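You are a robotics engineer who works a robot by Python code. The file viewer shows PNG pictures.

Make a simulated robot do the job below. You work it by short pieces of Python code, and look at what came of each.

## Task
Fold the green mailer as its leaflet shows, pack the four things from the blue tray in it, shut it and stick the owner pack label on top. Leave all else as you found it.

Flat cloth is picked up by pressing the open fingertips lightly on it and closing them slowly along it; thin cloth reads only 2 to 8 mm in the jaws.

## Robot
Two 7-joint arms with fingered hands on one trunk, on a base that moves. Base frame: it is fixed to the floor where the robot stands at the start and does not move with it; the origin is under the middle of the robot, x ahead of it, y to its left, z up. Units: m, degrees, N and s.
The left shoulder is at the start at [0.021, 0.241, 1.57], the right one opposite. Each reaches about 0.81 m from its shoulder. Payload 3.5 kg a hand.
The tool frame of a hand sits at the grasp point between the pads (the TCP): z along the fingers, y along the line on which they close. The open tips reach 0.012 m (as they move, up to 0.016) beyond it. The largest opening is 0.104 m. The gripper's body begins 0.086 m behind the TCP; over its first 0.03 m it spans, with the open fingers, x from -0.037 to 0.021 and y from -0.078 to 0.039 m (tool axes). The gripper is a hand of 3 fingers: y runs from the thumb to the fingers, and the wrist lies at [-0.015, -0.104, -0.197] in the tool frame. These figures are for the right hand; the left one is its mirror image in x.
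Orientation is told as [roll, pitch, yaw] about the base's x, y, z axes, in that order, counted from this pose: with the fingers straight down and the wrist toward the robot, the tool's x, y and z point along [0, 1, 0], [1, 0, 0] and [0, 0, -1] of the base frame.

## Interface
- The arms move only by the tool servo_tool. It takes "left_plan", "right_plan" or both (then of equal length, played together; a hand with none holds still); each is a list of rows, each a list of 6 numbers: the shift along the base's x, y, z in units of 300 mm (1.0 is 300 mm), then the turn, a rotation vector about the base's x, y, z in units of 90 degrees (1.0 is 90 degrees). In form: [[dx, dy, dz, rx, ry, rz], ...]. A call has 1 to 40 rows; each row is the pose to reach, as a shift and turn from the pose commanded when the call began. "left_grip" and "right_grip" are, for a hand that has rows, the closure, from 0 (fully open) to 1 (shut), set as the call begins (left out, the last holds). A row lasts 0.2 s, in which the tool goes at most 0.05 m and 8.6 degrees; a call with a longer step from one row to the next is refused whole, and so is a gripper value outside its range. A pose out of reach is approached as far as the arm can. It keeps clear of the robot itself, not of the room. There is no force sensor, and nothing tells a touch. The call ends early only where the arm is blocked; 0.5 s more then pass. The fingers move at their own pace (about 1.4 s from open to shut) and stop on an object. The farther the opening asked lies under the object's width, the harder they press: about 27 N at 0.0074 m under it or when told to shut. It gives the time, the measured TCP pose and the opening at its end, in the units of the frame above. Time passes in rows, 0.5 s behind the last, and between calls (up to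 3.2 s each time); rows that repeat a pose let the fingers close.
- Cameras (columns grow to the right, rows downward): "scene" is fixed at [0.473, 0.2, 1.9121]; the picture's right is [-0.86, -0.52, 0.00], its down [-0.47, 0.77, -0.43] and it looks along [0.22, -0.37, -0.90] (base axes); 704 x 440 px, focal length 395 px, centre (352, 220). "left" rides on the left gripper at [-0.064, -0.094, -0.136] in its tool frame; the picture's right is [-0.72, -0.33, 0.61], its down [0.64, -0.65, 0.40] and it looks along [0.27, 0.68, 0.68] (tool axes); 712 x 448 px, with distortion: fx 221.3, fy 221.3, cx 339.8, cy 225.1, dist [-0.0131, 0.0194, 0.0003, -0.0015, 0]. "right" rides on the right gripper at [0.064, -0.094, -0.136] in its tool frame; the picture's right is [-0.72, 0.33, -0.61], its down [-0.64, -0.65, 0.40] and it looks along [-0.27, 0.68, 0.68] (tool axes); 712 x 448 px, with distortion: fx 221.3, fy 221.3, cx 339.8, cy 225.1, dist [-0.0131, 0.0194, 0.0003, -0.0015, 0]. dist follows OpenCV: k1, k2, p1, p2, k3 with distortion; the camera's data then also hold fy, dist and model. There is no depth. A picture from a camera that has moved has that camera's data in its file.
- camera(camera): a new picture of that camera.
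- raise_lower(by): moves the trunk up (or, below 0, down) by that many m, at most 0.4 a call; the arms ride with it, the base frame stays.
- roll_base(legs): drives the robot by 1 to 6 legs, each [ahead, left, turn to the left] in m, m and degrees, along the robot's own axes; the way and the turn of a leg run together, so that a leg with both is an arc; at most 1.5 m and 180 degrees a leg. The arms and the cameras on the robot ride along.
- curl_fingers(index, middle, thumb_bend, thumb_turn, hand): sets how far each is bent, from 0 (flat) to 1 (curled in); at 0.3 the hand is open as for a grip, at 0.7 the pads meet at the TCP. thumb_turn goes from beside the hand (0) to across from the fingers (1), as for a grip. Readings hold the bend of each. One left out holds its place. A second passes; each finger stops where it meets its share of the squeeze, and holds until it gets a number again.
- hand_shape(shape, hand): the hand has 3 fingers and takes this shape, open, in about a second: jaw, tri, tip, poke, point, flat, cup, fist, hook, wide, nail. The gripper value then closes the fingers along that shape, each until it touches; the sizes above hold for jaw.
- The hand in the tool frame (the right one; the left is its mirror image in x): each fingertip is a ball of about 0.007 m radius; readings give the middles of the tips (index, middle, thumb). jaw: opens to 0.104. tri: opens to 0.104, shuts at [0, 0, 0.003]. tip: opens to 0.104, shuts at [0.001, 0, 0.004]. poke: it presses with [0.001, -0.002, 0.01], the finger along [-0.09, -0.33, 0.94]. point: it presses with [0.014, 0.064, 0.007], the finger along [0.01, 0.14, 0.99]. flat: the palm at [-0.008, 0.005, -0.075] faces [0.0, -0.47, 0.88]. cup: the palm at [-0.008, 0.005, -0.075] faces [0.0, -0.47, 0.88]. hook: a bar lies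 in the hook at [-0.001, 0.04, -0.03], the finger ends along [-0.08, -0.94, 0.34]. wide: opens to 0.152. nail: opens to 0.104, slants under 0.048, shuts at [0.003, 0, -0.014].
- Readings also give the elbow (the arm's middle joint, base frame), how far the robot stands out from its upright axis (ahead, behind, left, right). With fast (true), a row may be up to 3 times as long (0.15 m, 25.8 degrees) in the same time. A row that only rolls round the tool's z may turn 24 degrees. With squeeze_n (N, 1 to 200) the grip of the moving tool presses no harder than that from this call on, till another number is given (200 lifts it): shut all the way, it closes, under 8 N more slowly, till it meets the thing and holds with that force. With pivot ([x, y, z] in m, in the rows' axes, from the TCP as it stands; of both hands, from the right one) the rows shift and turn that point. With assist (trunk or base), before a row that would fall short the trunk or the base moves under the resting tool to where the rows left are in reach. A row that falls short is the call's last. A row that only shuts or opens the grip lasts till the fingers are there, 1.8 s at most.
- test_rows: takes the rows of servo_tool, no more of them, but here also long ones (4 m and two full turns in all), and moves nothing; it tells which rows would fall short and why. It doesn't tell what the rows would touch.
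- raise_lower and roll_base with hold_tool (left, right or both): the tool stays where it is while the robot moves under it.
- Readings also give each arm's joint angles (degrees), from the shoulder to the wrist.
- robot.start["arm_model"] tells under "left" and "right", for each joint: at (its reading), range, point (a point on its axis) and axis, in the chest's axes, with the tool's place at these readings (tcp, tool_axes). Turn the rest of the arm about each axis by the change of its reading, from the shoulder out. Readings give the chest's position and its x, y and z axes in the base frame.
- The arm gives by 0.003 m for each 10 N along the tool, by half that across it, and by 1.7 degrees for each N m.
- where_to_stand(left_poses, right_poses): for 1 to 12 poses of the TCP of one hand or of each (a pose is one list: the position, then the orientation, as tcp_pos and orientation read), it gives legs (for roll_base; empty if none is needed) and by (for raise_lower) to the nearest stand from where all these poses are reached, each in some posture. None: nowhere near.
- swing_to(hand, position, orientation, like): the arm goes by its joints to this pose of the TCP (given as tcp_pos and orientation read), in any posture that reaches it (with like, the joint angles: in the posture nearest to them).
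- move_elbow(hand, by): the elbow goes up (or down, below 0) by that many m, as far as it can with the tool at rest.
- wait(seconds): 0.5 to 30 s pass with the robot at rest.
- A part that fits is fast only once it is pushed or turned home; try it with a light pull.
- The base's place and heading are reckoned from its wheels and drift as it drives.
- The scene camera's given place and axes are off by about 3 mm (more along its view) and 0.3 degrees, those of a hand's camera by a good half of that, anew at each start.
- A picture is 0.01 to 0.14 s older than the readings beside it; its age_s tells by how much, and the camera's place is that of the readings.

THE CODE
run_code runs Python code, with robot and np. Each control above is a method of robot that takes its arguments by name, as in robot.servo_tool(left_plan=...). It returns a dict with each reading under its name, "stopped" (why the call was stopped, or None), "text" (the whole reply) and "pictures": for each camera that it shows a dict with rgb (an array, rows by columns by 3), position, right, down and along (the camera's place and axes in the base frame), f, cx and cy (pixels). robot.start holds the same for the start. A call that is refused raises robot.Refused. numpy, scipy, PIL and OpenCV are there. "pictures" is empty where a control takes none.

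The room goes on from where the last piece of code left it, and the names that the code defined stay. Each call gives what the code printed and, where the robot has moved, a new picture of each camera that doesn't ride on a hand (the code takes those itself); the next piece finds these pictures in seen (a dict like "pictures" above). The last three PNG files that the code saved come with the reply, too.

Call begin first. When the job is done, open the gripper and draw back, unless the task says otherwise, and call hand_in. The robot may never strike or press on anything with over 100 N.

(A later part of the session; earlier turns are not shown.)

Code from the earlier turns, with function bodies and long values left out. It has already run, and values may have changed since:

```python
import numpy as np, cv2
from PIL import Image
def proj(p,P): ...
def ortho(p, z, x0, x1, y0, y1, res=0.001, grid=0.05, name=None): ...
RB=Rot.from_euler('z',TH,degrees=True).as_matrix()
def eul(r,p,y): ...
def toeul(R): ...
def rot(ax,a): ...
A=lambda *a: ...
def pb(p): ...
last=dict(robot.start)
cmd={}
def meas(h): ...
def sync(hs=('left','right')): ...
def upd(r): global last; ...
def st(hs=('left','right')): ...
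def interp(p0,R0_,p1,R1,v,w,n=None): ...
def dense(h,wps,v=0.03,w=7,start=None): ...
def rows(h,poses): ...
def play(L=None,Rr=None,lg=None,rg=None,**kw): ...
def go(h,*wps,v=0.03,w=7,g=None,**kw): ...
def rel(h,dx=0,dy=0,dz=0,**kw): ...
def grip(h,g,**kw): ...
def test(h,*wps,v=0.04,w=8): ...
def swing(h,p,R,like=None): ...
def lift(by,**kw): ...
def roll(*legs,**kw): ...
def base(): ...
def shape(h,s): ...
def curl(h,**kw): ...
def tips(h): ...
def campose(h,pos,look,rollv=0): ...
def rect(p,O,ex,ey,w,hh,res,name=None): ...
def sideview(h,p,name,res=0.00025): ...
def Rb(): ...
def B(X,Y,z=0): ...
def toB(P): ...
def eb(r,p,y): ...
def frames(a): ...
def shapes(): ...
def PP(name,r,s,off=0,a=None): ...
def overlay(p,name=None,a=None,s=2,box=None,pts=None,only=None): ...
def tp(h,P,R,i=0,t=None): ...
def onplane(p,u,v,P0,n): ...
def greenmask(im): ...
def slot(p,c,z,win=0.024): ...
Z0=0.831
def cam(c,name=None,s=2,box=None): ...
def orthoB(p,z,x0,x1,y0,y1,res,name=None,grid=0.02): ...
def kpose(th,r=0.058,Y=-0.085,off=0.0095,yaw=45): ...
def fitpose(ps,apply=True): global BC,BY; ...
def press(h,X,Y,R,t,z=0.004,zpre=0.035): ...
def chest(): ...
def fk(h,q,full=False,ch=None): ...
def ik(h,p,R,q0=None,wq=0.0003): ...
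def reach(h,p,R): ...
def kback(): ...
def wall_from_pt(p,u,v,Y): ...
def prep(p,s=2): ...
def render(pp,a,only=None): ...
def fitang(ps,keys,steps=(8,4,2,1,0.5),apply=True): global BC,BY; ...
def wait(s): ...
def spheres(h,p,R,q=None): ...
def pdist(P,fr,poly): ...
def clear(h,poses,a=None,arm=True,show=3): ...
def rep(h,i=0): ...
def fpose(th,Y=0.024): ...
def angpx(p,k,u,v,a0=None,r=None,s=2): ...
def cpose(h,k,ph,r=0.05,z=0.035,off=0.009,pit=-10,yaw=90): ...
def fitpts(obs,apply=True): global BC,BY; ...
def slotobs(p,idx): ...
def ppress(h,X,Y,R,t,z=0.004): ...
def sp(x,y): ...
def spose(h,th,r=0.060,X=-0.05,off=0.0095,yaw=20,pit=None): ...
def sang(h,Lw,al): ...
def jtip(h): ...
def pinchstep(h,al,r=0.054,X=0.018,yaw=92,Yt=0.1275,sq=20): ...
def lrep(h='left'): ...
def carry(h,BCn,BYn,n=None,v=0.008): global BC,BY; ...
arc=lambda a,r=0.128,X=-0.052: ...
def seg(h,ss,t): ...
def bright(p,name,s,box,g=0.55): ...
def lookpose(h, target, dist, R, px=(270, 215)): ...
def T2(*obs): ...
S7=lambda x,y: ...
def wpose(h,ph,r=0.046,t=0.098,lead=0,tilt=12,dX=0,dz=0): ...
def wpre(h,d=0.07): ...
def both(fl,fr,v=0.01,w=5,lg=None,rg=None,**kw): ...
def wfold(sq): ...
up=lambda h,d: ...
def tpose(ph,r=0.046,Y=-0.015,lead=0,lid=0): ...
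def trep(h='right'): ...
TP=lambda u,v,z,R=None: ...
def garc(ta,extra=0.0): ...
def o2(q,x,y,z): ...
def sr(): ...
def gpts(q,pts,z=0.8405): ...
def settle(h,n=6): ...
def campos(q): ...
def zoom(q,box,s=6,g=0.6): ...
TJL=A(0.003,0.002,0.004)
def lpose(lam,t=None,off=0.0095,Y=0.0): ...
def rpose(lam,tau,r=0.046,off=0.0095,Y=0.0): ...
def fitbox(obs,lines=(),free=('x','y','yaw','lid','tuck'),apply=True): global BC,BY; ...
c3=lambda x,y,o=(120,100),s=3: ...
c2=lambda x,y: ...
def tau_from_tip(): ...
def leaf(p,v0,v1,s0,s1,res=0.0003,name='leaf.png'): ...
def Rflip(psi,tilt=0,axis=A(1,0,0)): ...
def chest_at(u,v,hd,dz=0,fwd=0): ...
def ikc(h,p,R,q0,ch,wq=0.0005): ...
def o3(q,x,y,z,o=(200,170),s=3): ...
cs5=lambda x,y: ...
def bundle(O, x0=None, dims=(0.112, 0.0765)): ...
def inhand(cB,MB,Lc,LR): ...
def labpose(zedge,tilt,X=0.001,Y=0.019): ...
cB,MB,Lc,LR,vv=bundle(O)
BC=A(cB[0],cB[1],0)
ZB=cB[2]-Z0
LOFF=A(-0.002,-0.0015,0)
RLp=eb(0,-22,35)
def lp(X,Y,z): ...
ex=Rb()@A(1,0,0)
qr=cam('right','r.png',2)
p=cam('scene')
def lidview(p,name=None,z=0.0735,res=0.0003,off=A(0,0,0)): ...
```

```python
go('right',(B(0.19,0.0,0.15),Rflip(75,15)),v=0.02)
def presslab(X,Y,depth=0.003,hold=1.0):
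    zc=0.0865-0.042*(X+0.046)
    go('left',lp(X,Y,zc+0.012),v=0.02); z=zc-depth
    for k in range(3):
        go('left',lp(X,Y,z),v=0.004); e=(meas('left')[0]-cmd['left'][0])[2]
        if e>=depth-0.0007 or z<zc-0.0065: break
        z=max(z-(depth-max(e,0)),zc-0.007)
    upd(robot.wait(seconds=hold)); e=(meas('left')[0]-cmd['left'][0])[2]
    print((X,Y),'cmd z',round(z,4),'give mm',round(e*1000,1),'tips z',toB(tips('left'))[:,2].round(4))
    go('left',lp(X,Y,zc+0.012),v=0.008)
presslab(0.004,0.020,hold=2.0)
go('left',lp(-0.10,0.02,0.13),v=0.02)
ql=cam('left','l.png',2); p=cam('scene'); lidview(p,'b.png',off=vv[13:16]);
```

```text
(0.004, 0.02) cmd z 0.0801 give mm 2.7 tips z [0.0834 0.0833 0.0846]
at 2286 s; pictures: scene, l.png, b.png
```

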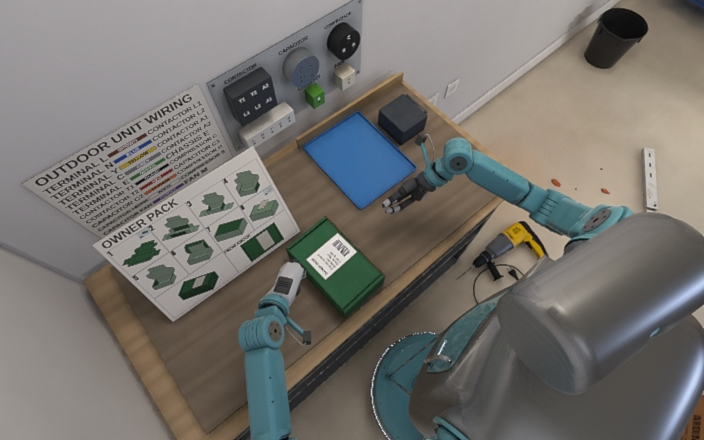

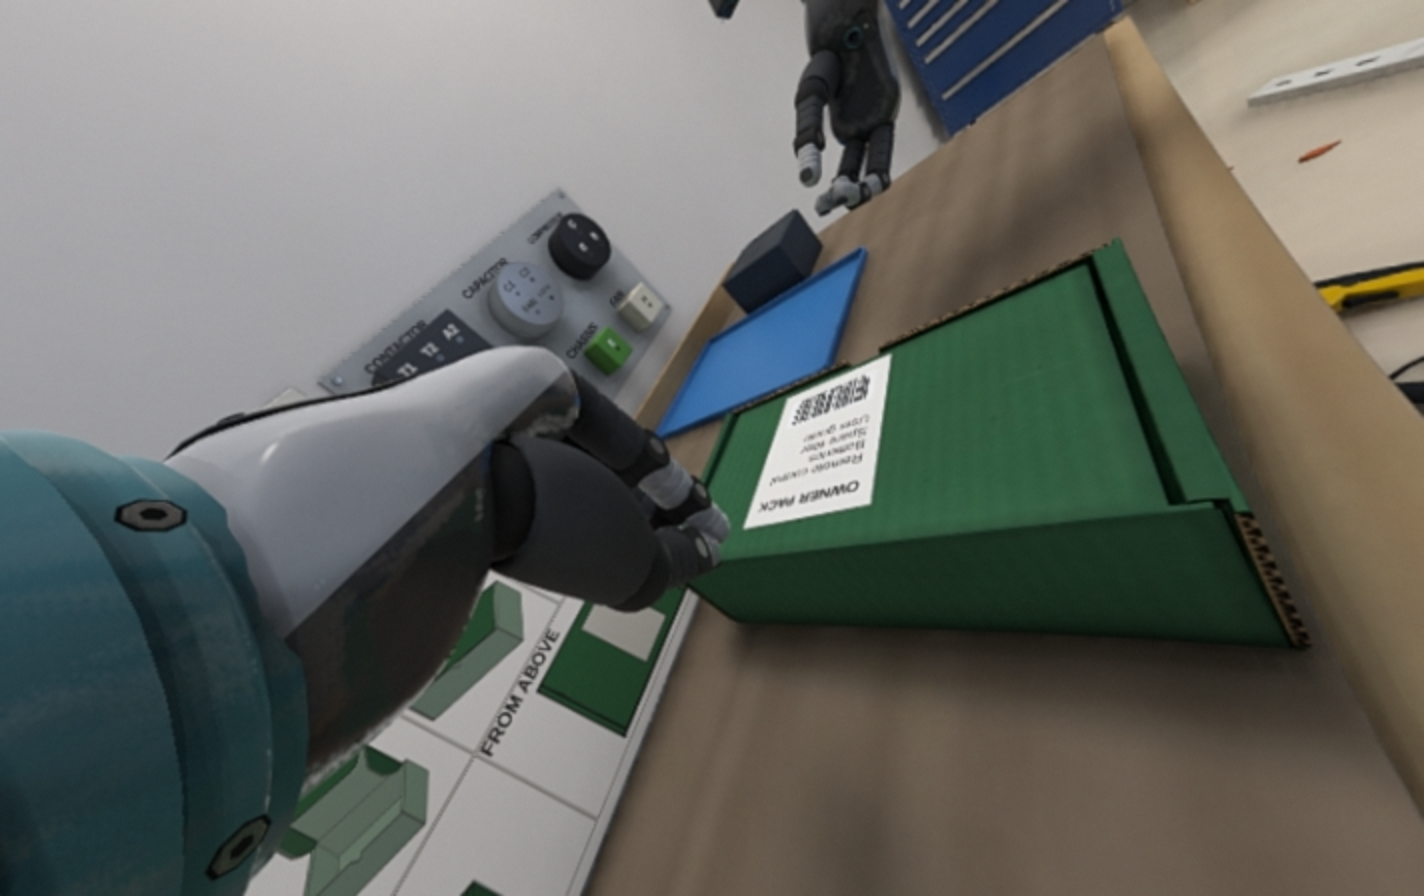

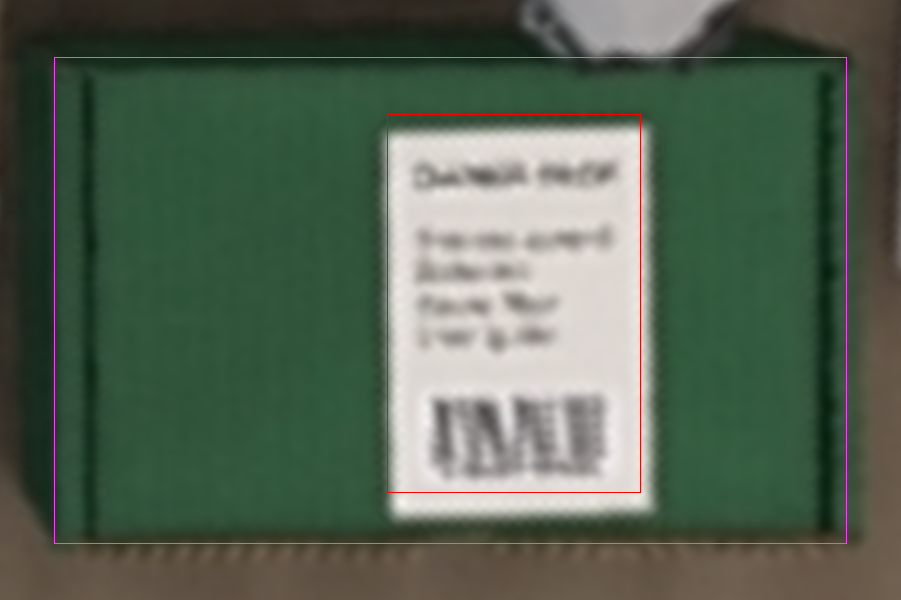

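```python
go('left',lp(-0.04,0.02,0.105),v=0.02)
for i,X in enumerate((-0.039,-0.018,0.004,0.026,0.047)):
    Ys=(-0.005,0.020,0.046) if i%2==0 else (0.046,0.020,-0.005)
    for Y in Ys: presslab(X,Y,depth=0.0033,hold=0.7)
go('left',lp(0.0,0.02,0.12),lp(-0.10,0.02,0.13),v=0.02); st('left')
ql=cam('left','l.png',2); p=cam('scene'); lidview(p,'b.png',off=vv[13:16]);
```

```text
(-0.039, -0.005) cmd z 0.0829 give mm 2.8 tips z [0.0863 0.0855 0.086 ]
(-0.039, 0.02) cmd z 0.0817 give mm 3.1 tips z [0.0854 0.0852 0.0851]
(-0.039, 0.046) cmd z 0.0816 give mm 3.0 tips z [0.0852 0.085  0.0849]
(-0.018, 0.046) cmd z 0.081 give mm 2.9 tips z [0.0845 0.0843 0.0849]
(-0.018, 0.02) cmd z 0.082 give mm 2.6 tips z [0.0852 0.085  0.0856]
(-0.018, -0.005) cmd z 0.0807 give mm 2.9 tips z [0.0842 0.084  0.0848]
(0.004, -0.005) cmd z 0.0811 give mm 3.0 tips z [0.0847 0.0845 0.0847]
(0.004, 0.02) cmd z 0.0799 give mm 3.1 tips z [0.0836 0.0834 0.0842]
(0.004, 0.046) cmd z 0.0795 give mm 3.1 tips z [0.0832 0.083  0.084 ]
(0.026, 0.046) cmd z 0.0802 give mm 3.2 tips z [0.0839 0.0836 0.0842]
(0.026, 0.02) cmd z 0.0794 give mm 3.1 tips z [0.0831 0.0829 0.083 ]
(0.026, -0.005) cmd z 0.0802 give mm 3.3 tips z [0.0839 0.0838 0.0846]
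(0.047, -0.005) cmd z 0.0793 give mm 2.9 tips z [0.0828 0.0826 0.0835]
(0.047, 0.02) cmd z 0.0777 give mm 2.9 tips z [0.0812 0.081  0.0819]
(0.047, 0.046) cmd z 0.0779 give mm 3.0 tips z [0.0815 0.0813 0.0822]
left pos [0.698  0.2286 0.9641] rpy [ -0.1 -21.9 -53.6] err mm [ 1.4 -0.3  0.1] deg 0.1 w 0.0 J [34.0, 42.0, -41.3, 99.6, 78.7, -42.5, -33.4] elb [0.36 0.5  1.1 ]
at 2344 s; pictures: scene, l.png, b.png
```

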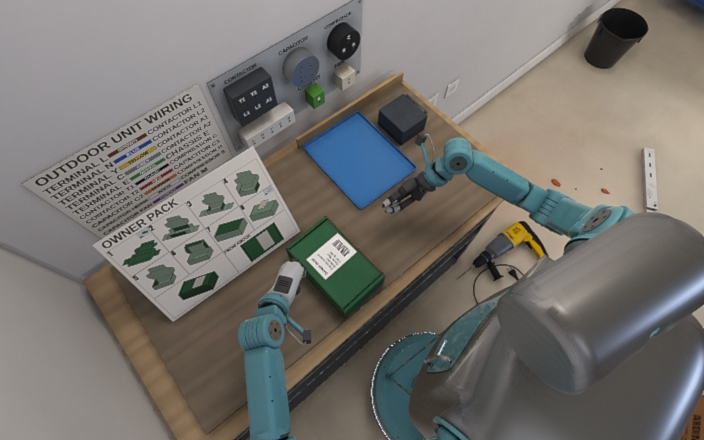

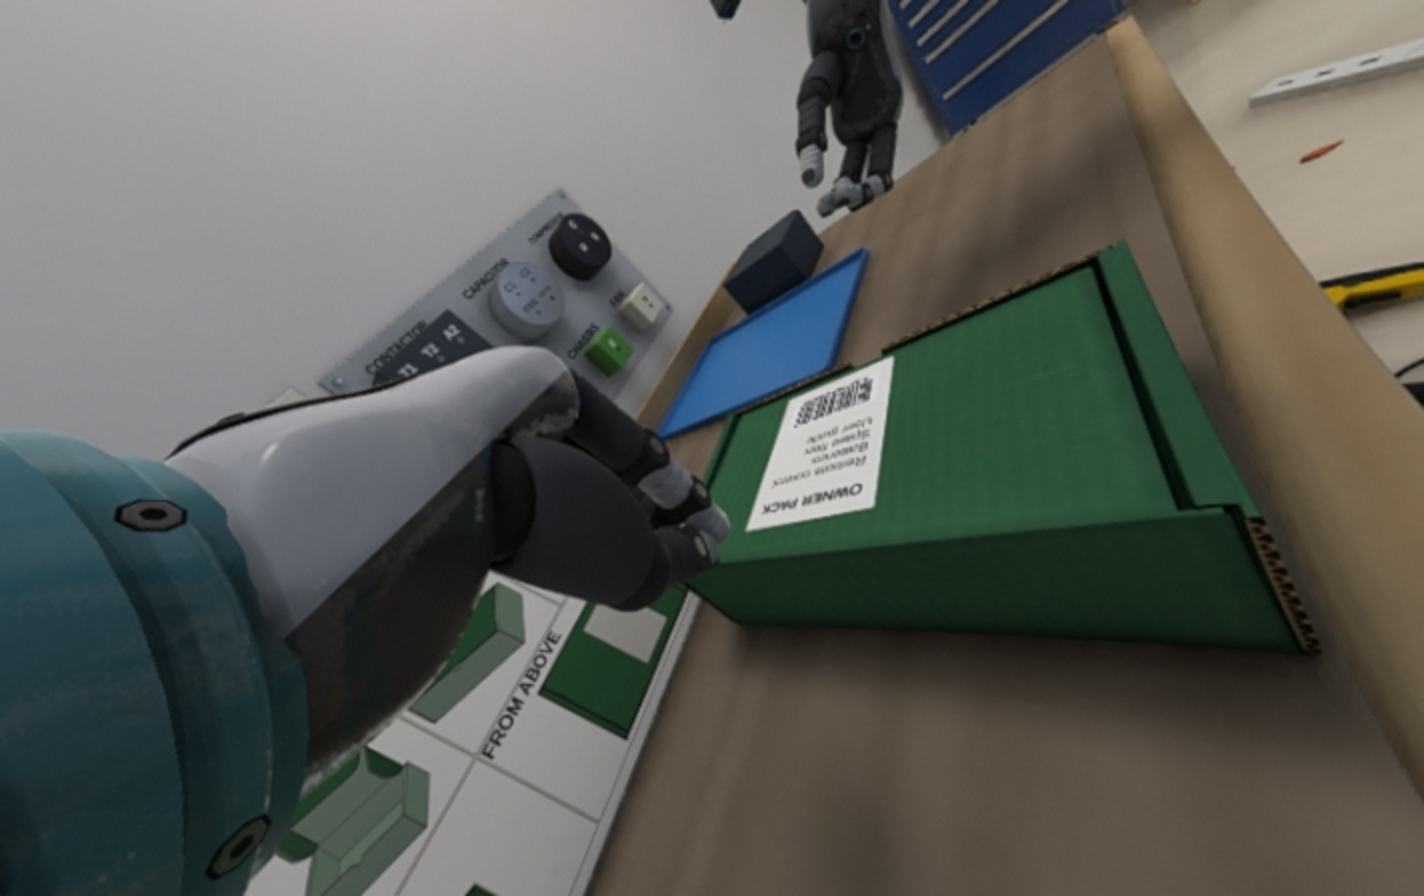

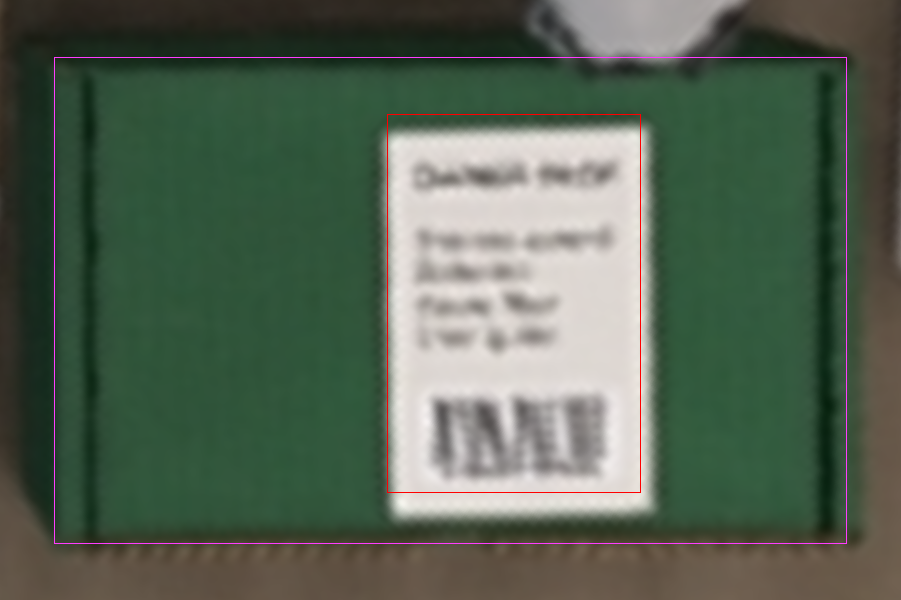

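```python
qb=cam('right'); pb=cam('scene')
go('left',lp(-0.025,0.021,0.10),v=0.02); go('left',lp(-0.025,0.021,0.0832),v=0.003); st('left')
go('left',lp(-0.033,0.021,0.0835),v=0.0015); st('left'); print(toB(tips('left')).round(4))
go('left',lp(-0.033,0.021,0.10),v=0.005); go('left',lp(-0.12,0.02,0.14),v=0.02)
pa=cam('scene'); ql=cam('left','l.png',2)
Image.fromarray(np.vstack([lidview(pb,off=vv[13:16],res=0.0004),lidview(pa,off=vv[13:16],res=0.0004)])).save('m.png')
```

```text
left pos [0.6995 0.1547 0.9189] rpy [  0.  -22.1 -53.6] err mm [0.1 0.8 1.7] deg 0.1 w 0.0 J [33.2, 30.8, -47.1, 94.3, 65.4, -38.1, -27.9] elb [0.38 0.45 1.07]
left pos [0.6977 0.1623 0.9184] rpy [ -0.  -22.  -53.7] err mm [-1.5  0.3  0.9] deg 0.0 w 0.0 J [33.0, 31.9, -46.8, 94.6, 66.6, -38.1, -28.8] elb [0.37 0.46 1.07]
[[-0.0259  0.0093  0.085 ]
 [-0.0369  0.0243  0.0848]
 [-0.0349  0.0128  0.0857]]
Traceback (most recent call last):
  File "code249", line 5, in <module>
    pa=cam('scene'); ql=cam('left','l.png',2)
  File "code20", line 6, in cam
    p=_cam(c,name,s,box)
  File "code5", line 32, in cam
    r=upd(robot.camera(camera=c)); p=pb(r['pictures'][c])
                                     ~~^^^^^^^^^^^^^^^^^^
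TypeError: 'dict' object is not callable
at 2351 s; pictures: scene
```

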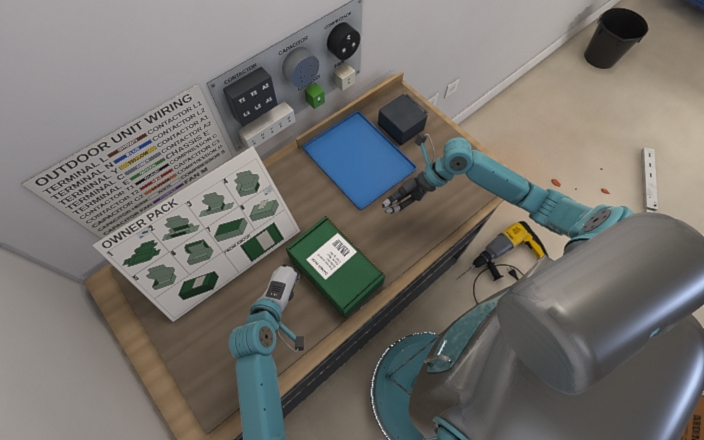

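```python
p_before=pb
def pb(p):
    p=dict(p)
    for k in ('position','right','down','along'): p[k]=RB.T@np.array(p[k],float)
    return p
pa=cam('scene'); print(pa['position'],p_before['position']); ql=cam('left','l.png',2)
Image.fromarray(np.vstack([lidview(p_before,off=vv[13:16],res=0.0004),lidview(pa,off=vv[13:16],res=0.0004)])).save('m.png')
```

```text
[0.38162293 0.33098919 1.9121    ] [0.38162293 0.33098919 1.9121    ]
at 2351 s; pictures: l.png, m.png
```

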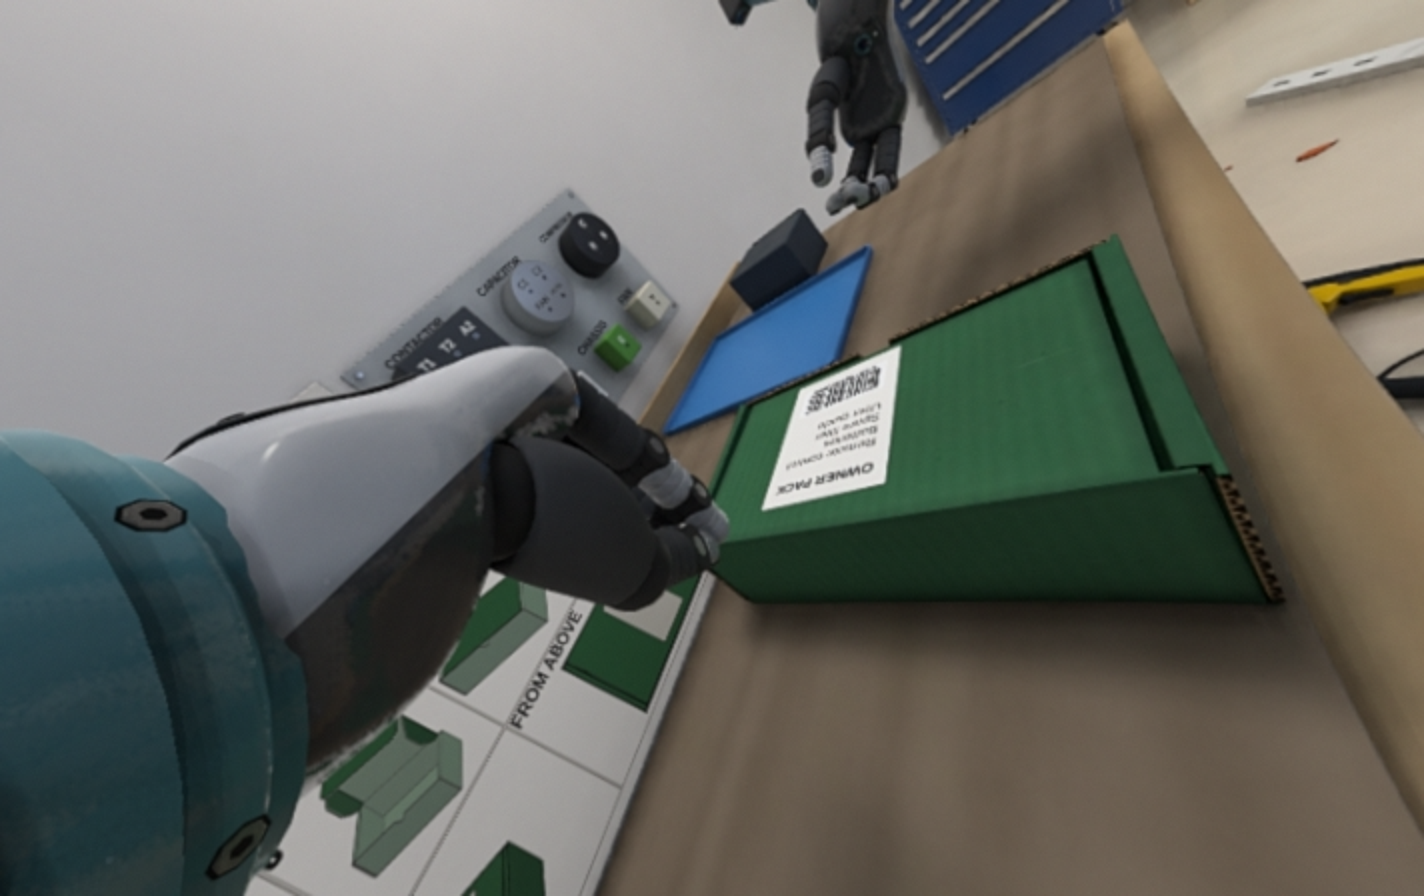

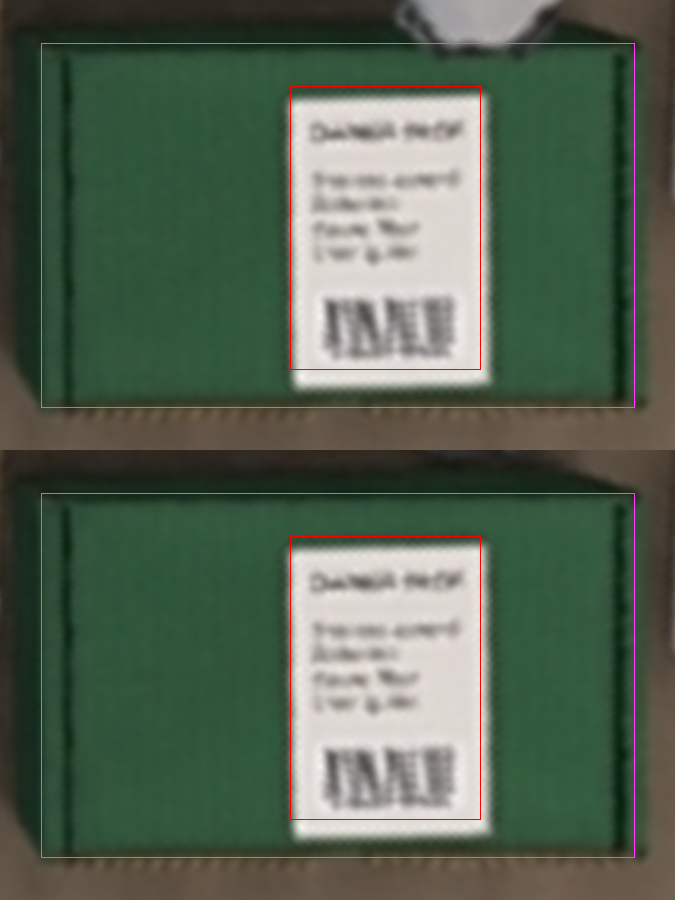

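```python
zs=lambda X:0.0852-0.040*(X+0.039)-0.002
for Y in (0.020,-0.005,0.046):
    go('left',lp(-0.02,Y,0.11),lp(0.048,Y,0.10),v=0.025); go('left',lp(0.048,Y,zs(0.048)),v=0.004)
    go('left',lp(-0.043,Y,zs(-0.043)),v=0.005); print(((meas('left')[0]-cmd['left'][0])*1000).round(1))
    go('left',lp(-0.043,Y,0.10),v=0.006)
go('left',lp(-0.12,0.02,0.14),v=0.02)
pa=cam('scene'); ql=cam('left','l.png',2)
Image.fromarray(np.vstack([lidview(p_before,off=vv[13:16],res=0.0004),lidview(pa,off=vv[13:16],res=0.0004)])).save('m.png')
```

```text
[-0.1 -1.6  1.1]
[ 0.2 -0.4  0.7]
[-0.9 -1.3  0.8]
at 2378 s; pictures: scene, l.png, m.png
```

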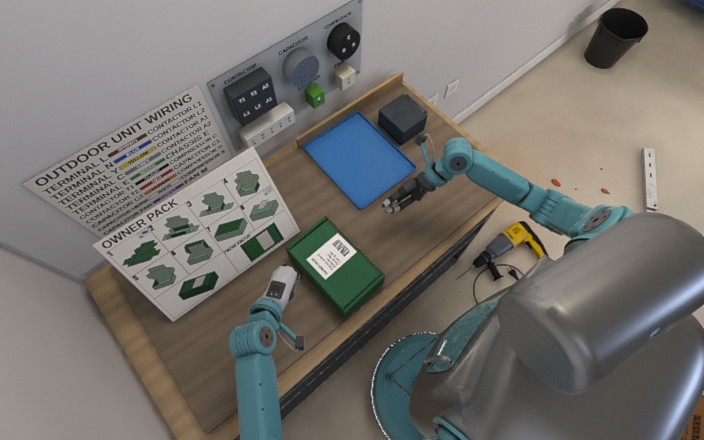

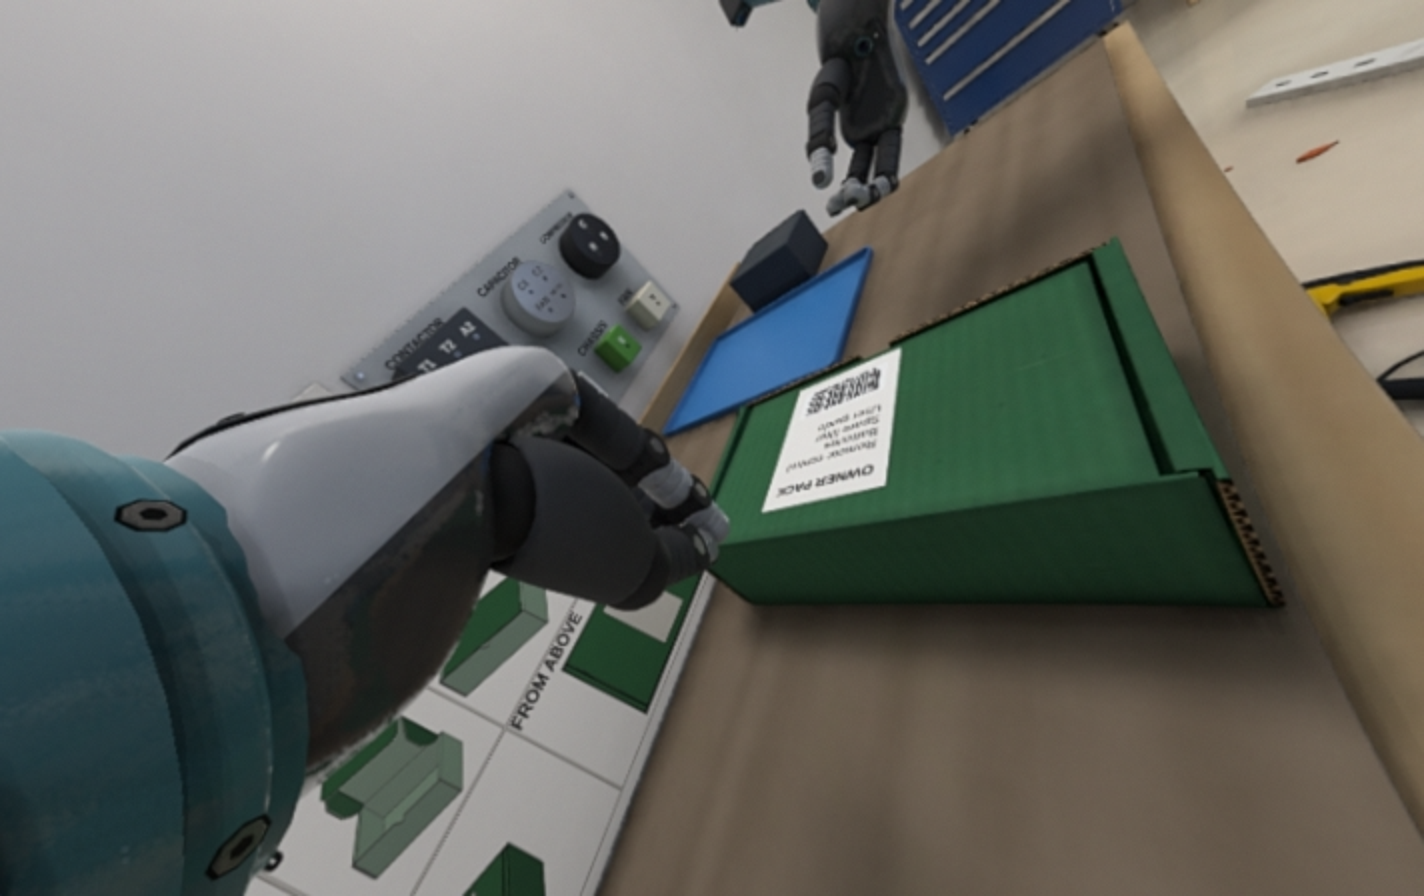

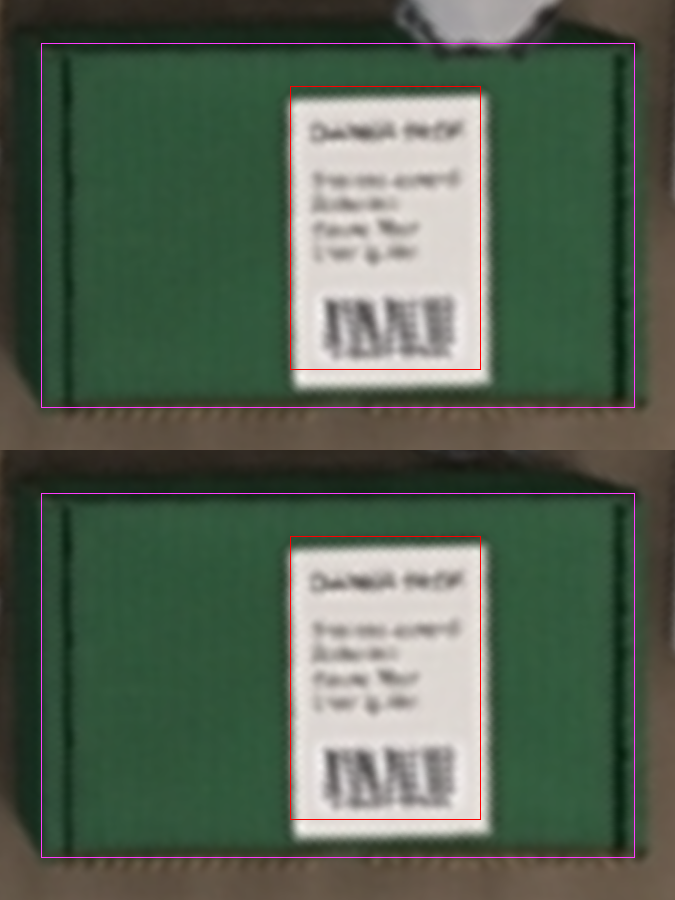

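```python
pl=cmd['left'][0]+A(-0.01,0.0,0.08); pr=cmd['right'][0]+A(0.0,-0.05,0.08)
print(test('left',pl)); print(test('right',pr))
both([pl],[pr],v=0.02,lg=0.0,rg=0.0,squeeze_n=200); settle('left'); settle('right'); st()
roll([-0.17,-0.02,0]); base(); wait(30); st()
pe=cam('scene'); ql=cam('left','l.png',2); qr=cam('right','r.png',2)
Image.fromarray(cv2.resize(np.vstack([robot.start['pictures']['scene']['rgb'],pe['rgb']]),None,fx=1.6,fy=1.6,interpolation=cv2.INTER_CUBIC)).save('m.png')
```

```text
every row is in reach
left fingertips at the last pose, as now bent (base frame): [[0.724, 0.022, 1.051], [0.741, 0.027, 1.051], [0.73, 0.029, 1.052]]
every row is in reach
right fingertips at the last pose, as now bent (base frame): [[0.629, -0.32, 1.049], [0.615, -0.311, 1.047], [0.625, -0.311, 1.073]]
left pos [0.6851 0.2489 1.0516] rpy [  0.1 -21.8 -53.6] err mm [-1.1  0.  -2.4] deg 0.2 w 0.1022 J [42.3, 51.6, -41.3, 109.9, 83.1, -46.8, -22.5] elb [0.36 0.54 1.15]
right pos [ 0.6899 -0.1128  1.0624] rpy [ 14.   74.9 -91. ] err mm [ 0.1 -1.9  1.4] deg 0.3 w 0.0976 J [21.5, 40.9, -5.0, 114.1, 74.7, -91.1, 138.3] elb [ 0.4  -0.36  1.08]
robot (bench) [0.053 0.026] 4.7 chest [0.075 0.027 1.293] [[0.9725, -0.2227, -0.0675], [0.2232, 0.9748, -0.0001], [0.0658, -0.015, 0.9977]] [-0.388, 0.366]
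left pos [0.519  0.2128 1.0533] rpy [  0.  -21.8 -53.9] err mm [-0.1 -0.3 -0.2] deg 0.0 w 0.1022 J [42.3, 51.6, -41.3, 109.9, 83.1, -46.8, -22.5] elb [0.2  0.51 1.15]
right pos [ 0.5241 -0.1491  1.061 ] rpy [ 14.1  75.  -91. ] err mm [-0.1 -0.3 -0.2] deg 0.1 w 0.0976 J [21.5, 41.0, -5.0, 114.1, 74.7, -91.1, 138.3] elb [ 0.23 -0.4   1.08]
at 2413 s; pictures: scene, l.png, r.png, m.png
```

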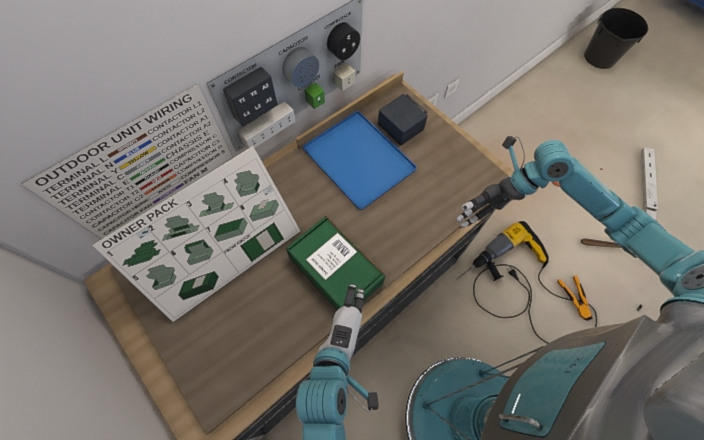

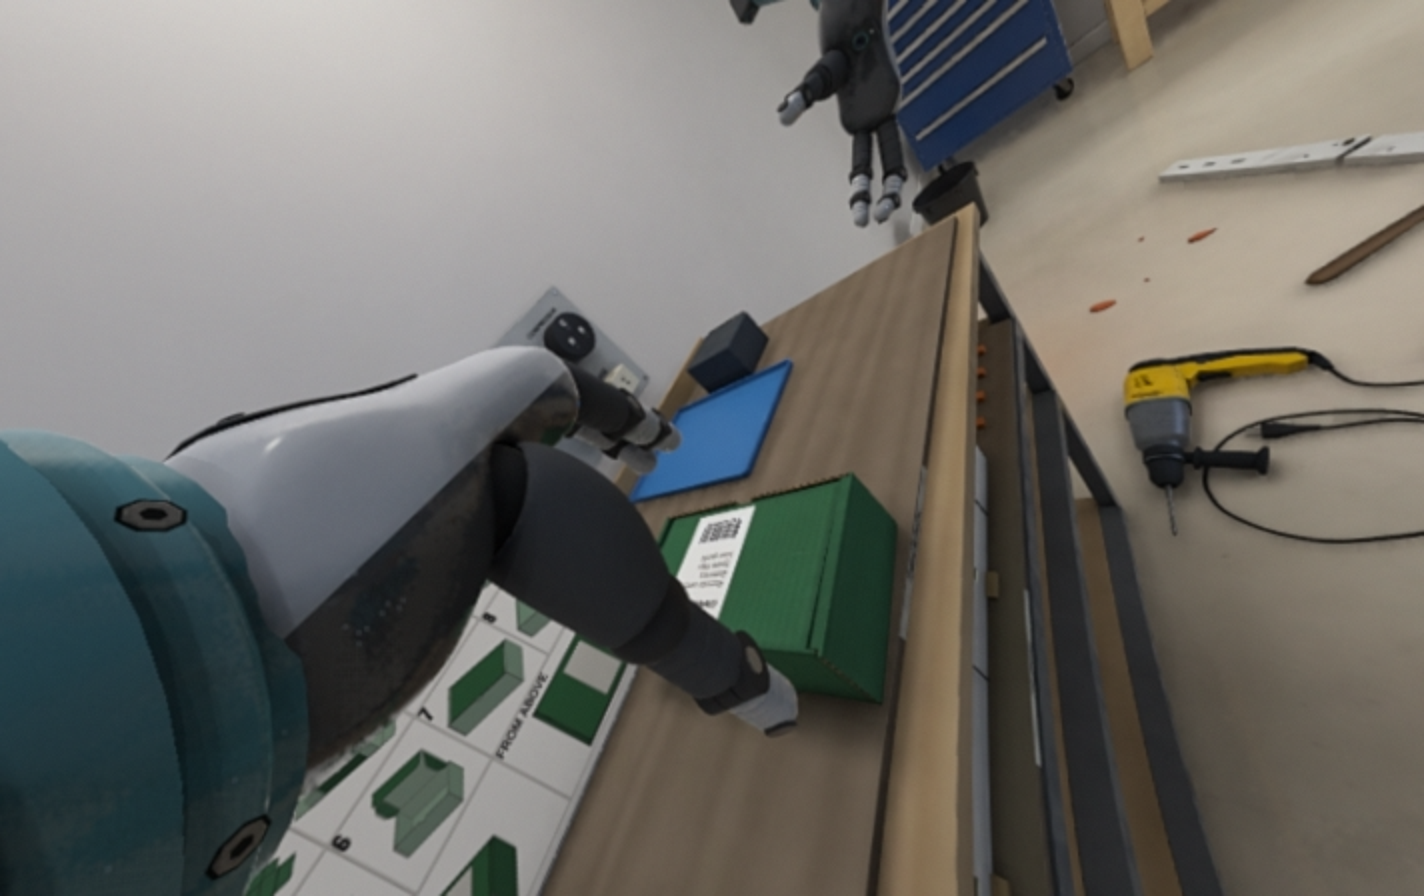

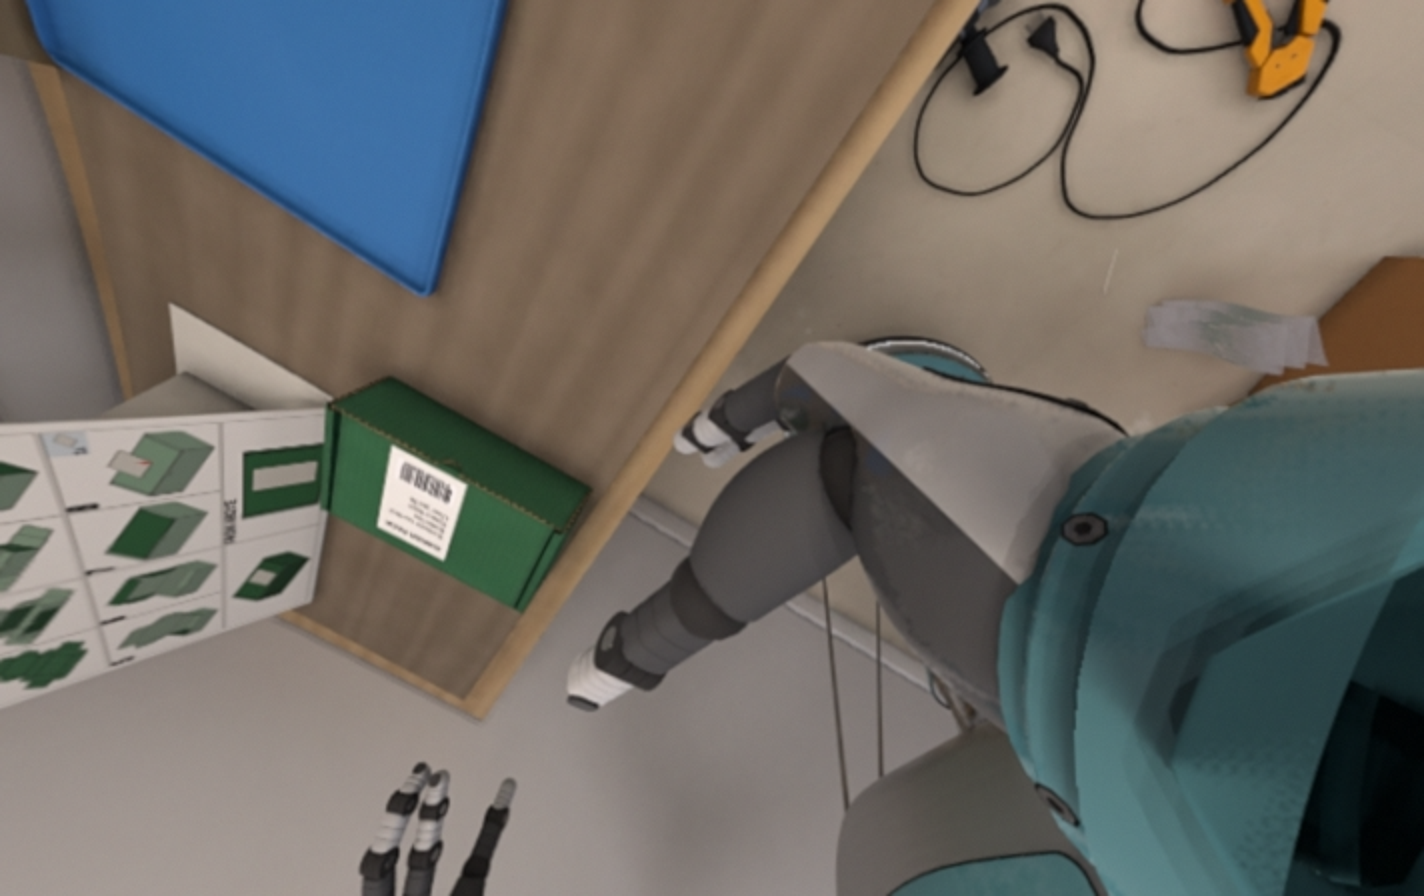

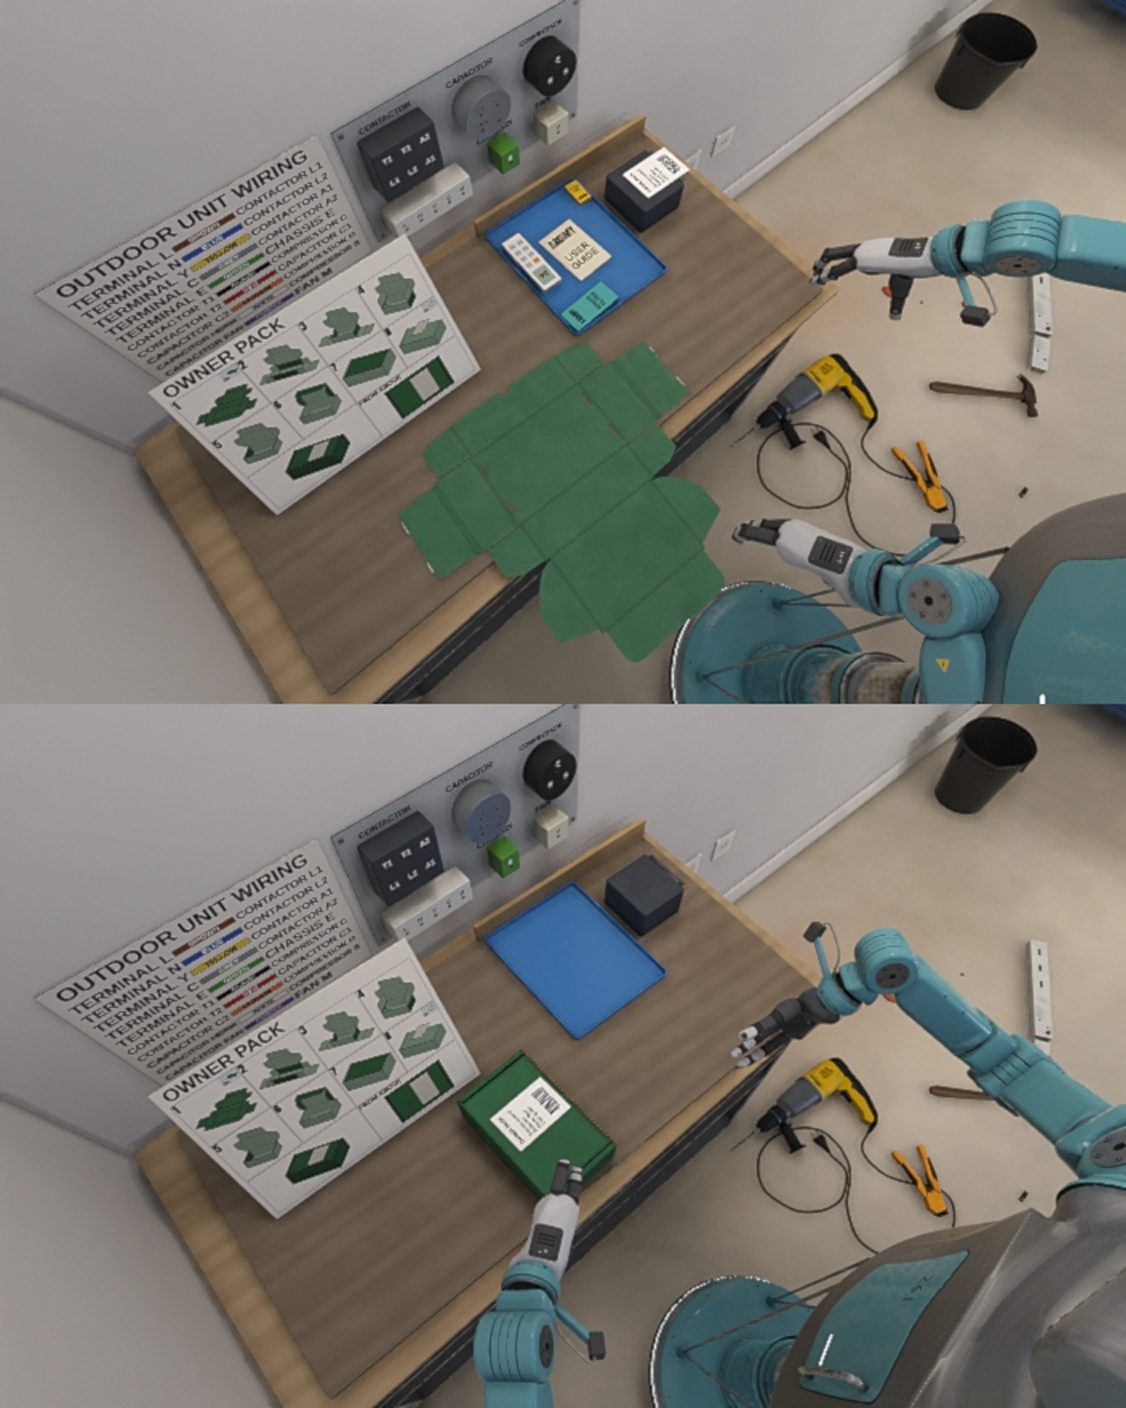

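Request:
hand_in()

```text
Handed in.
```

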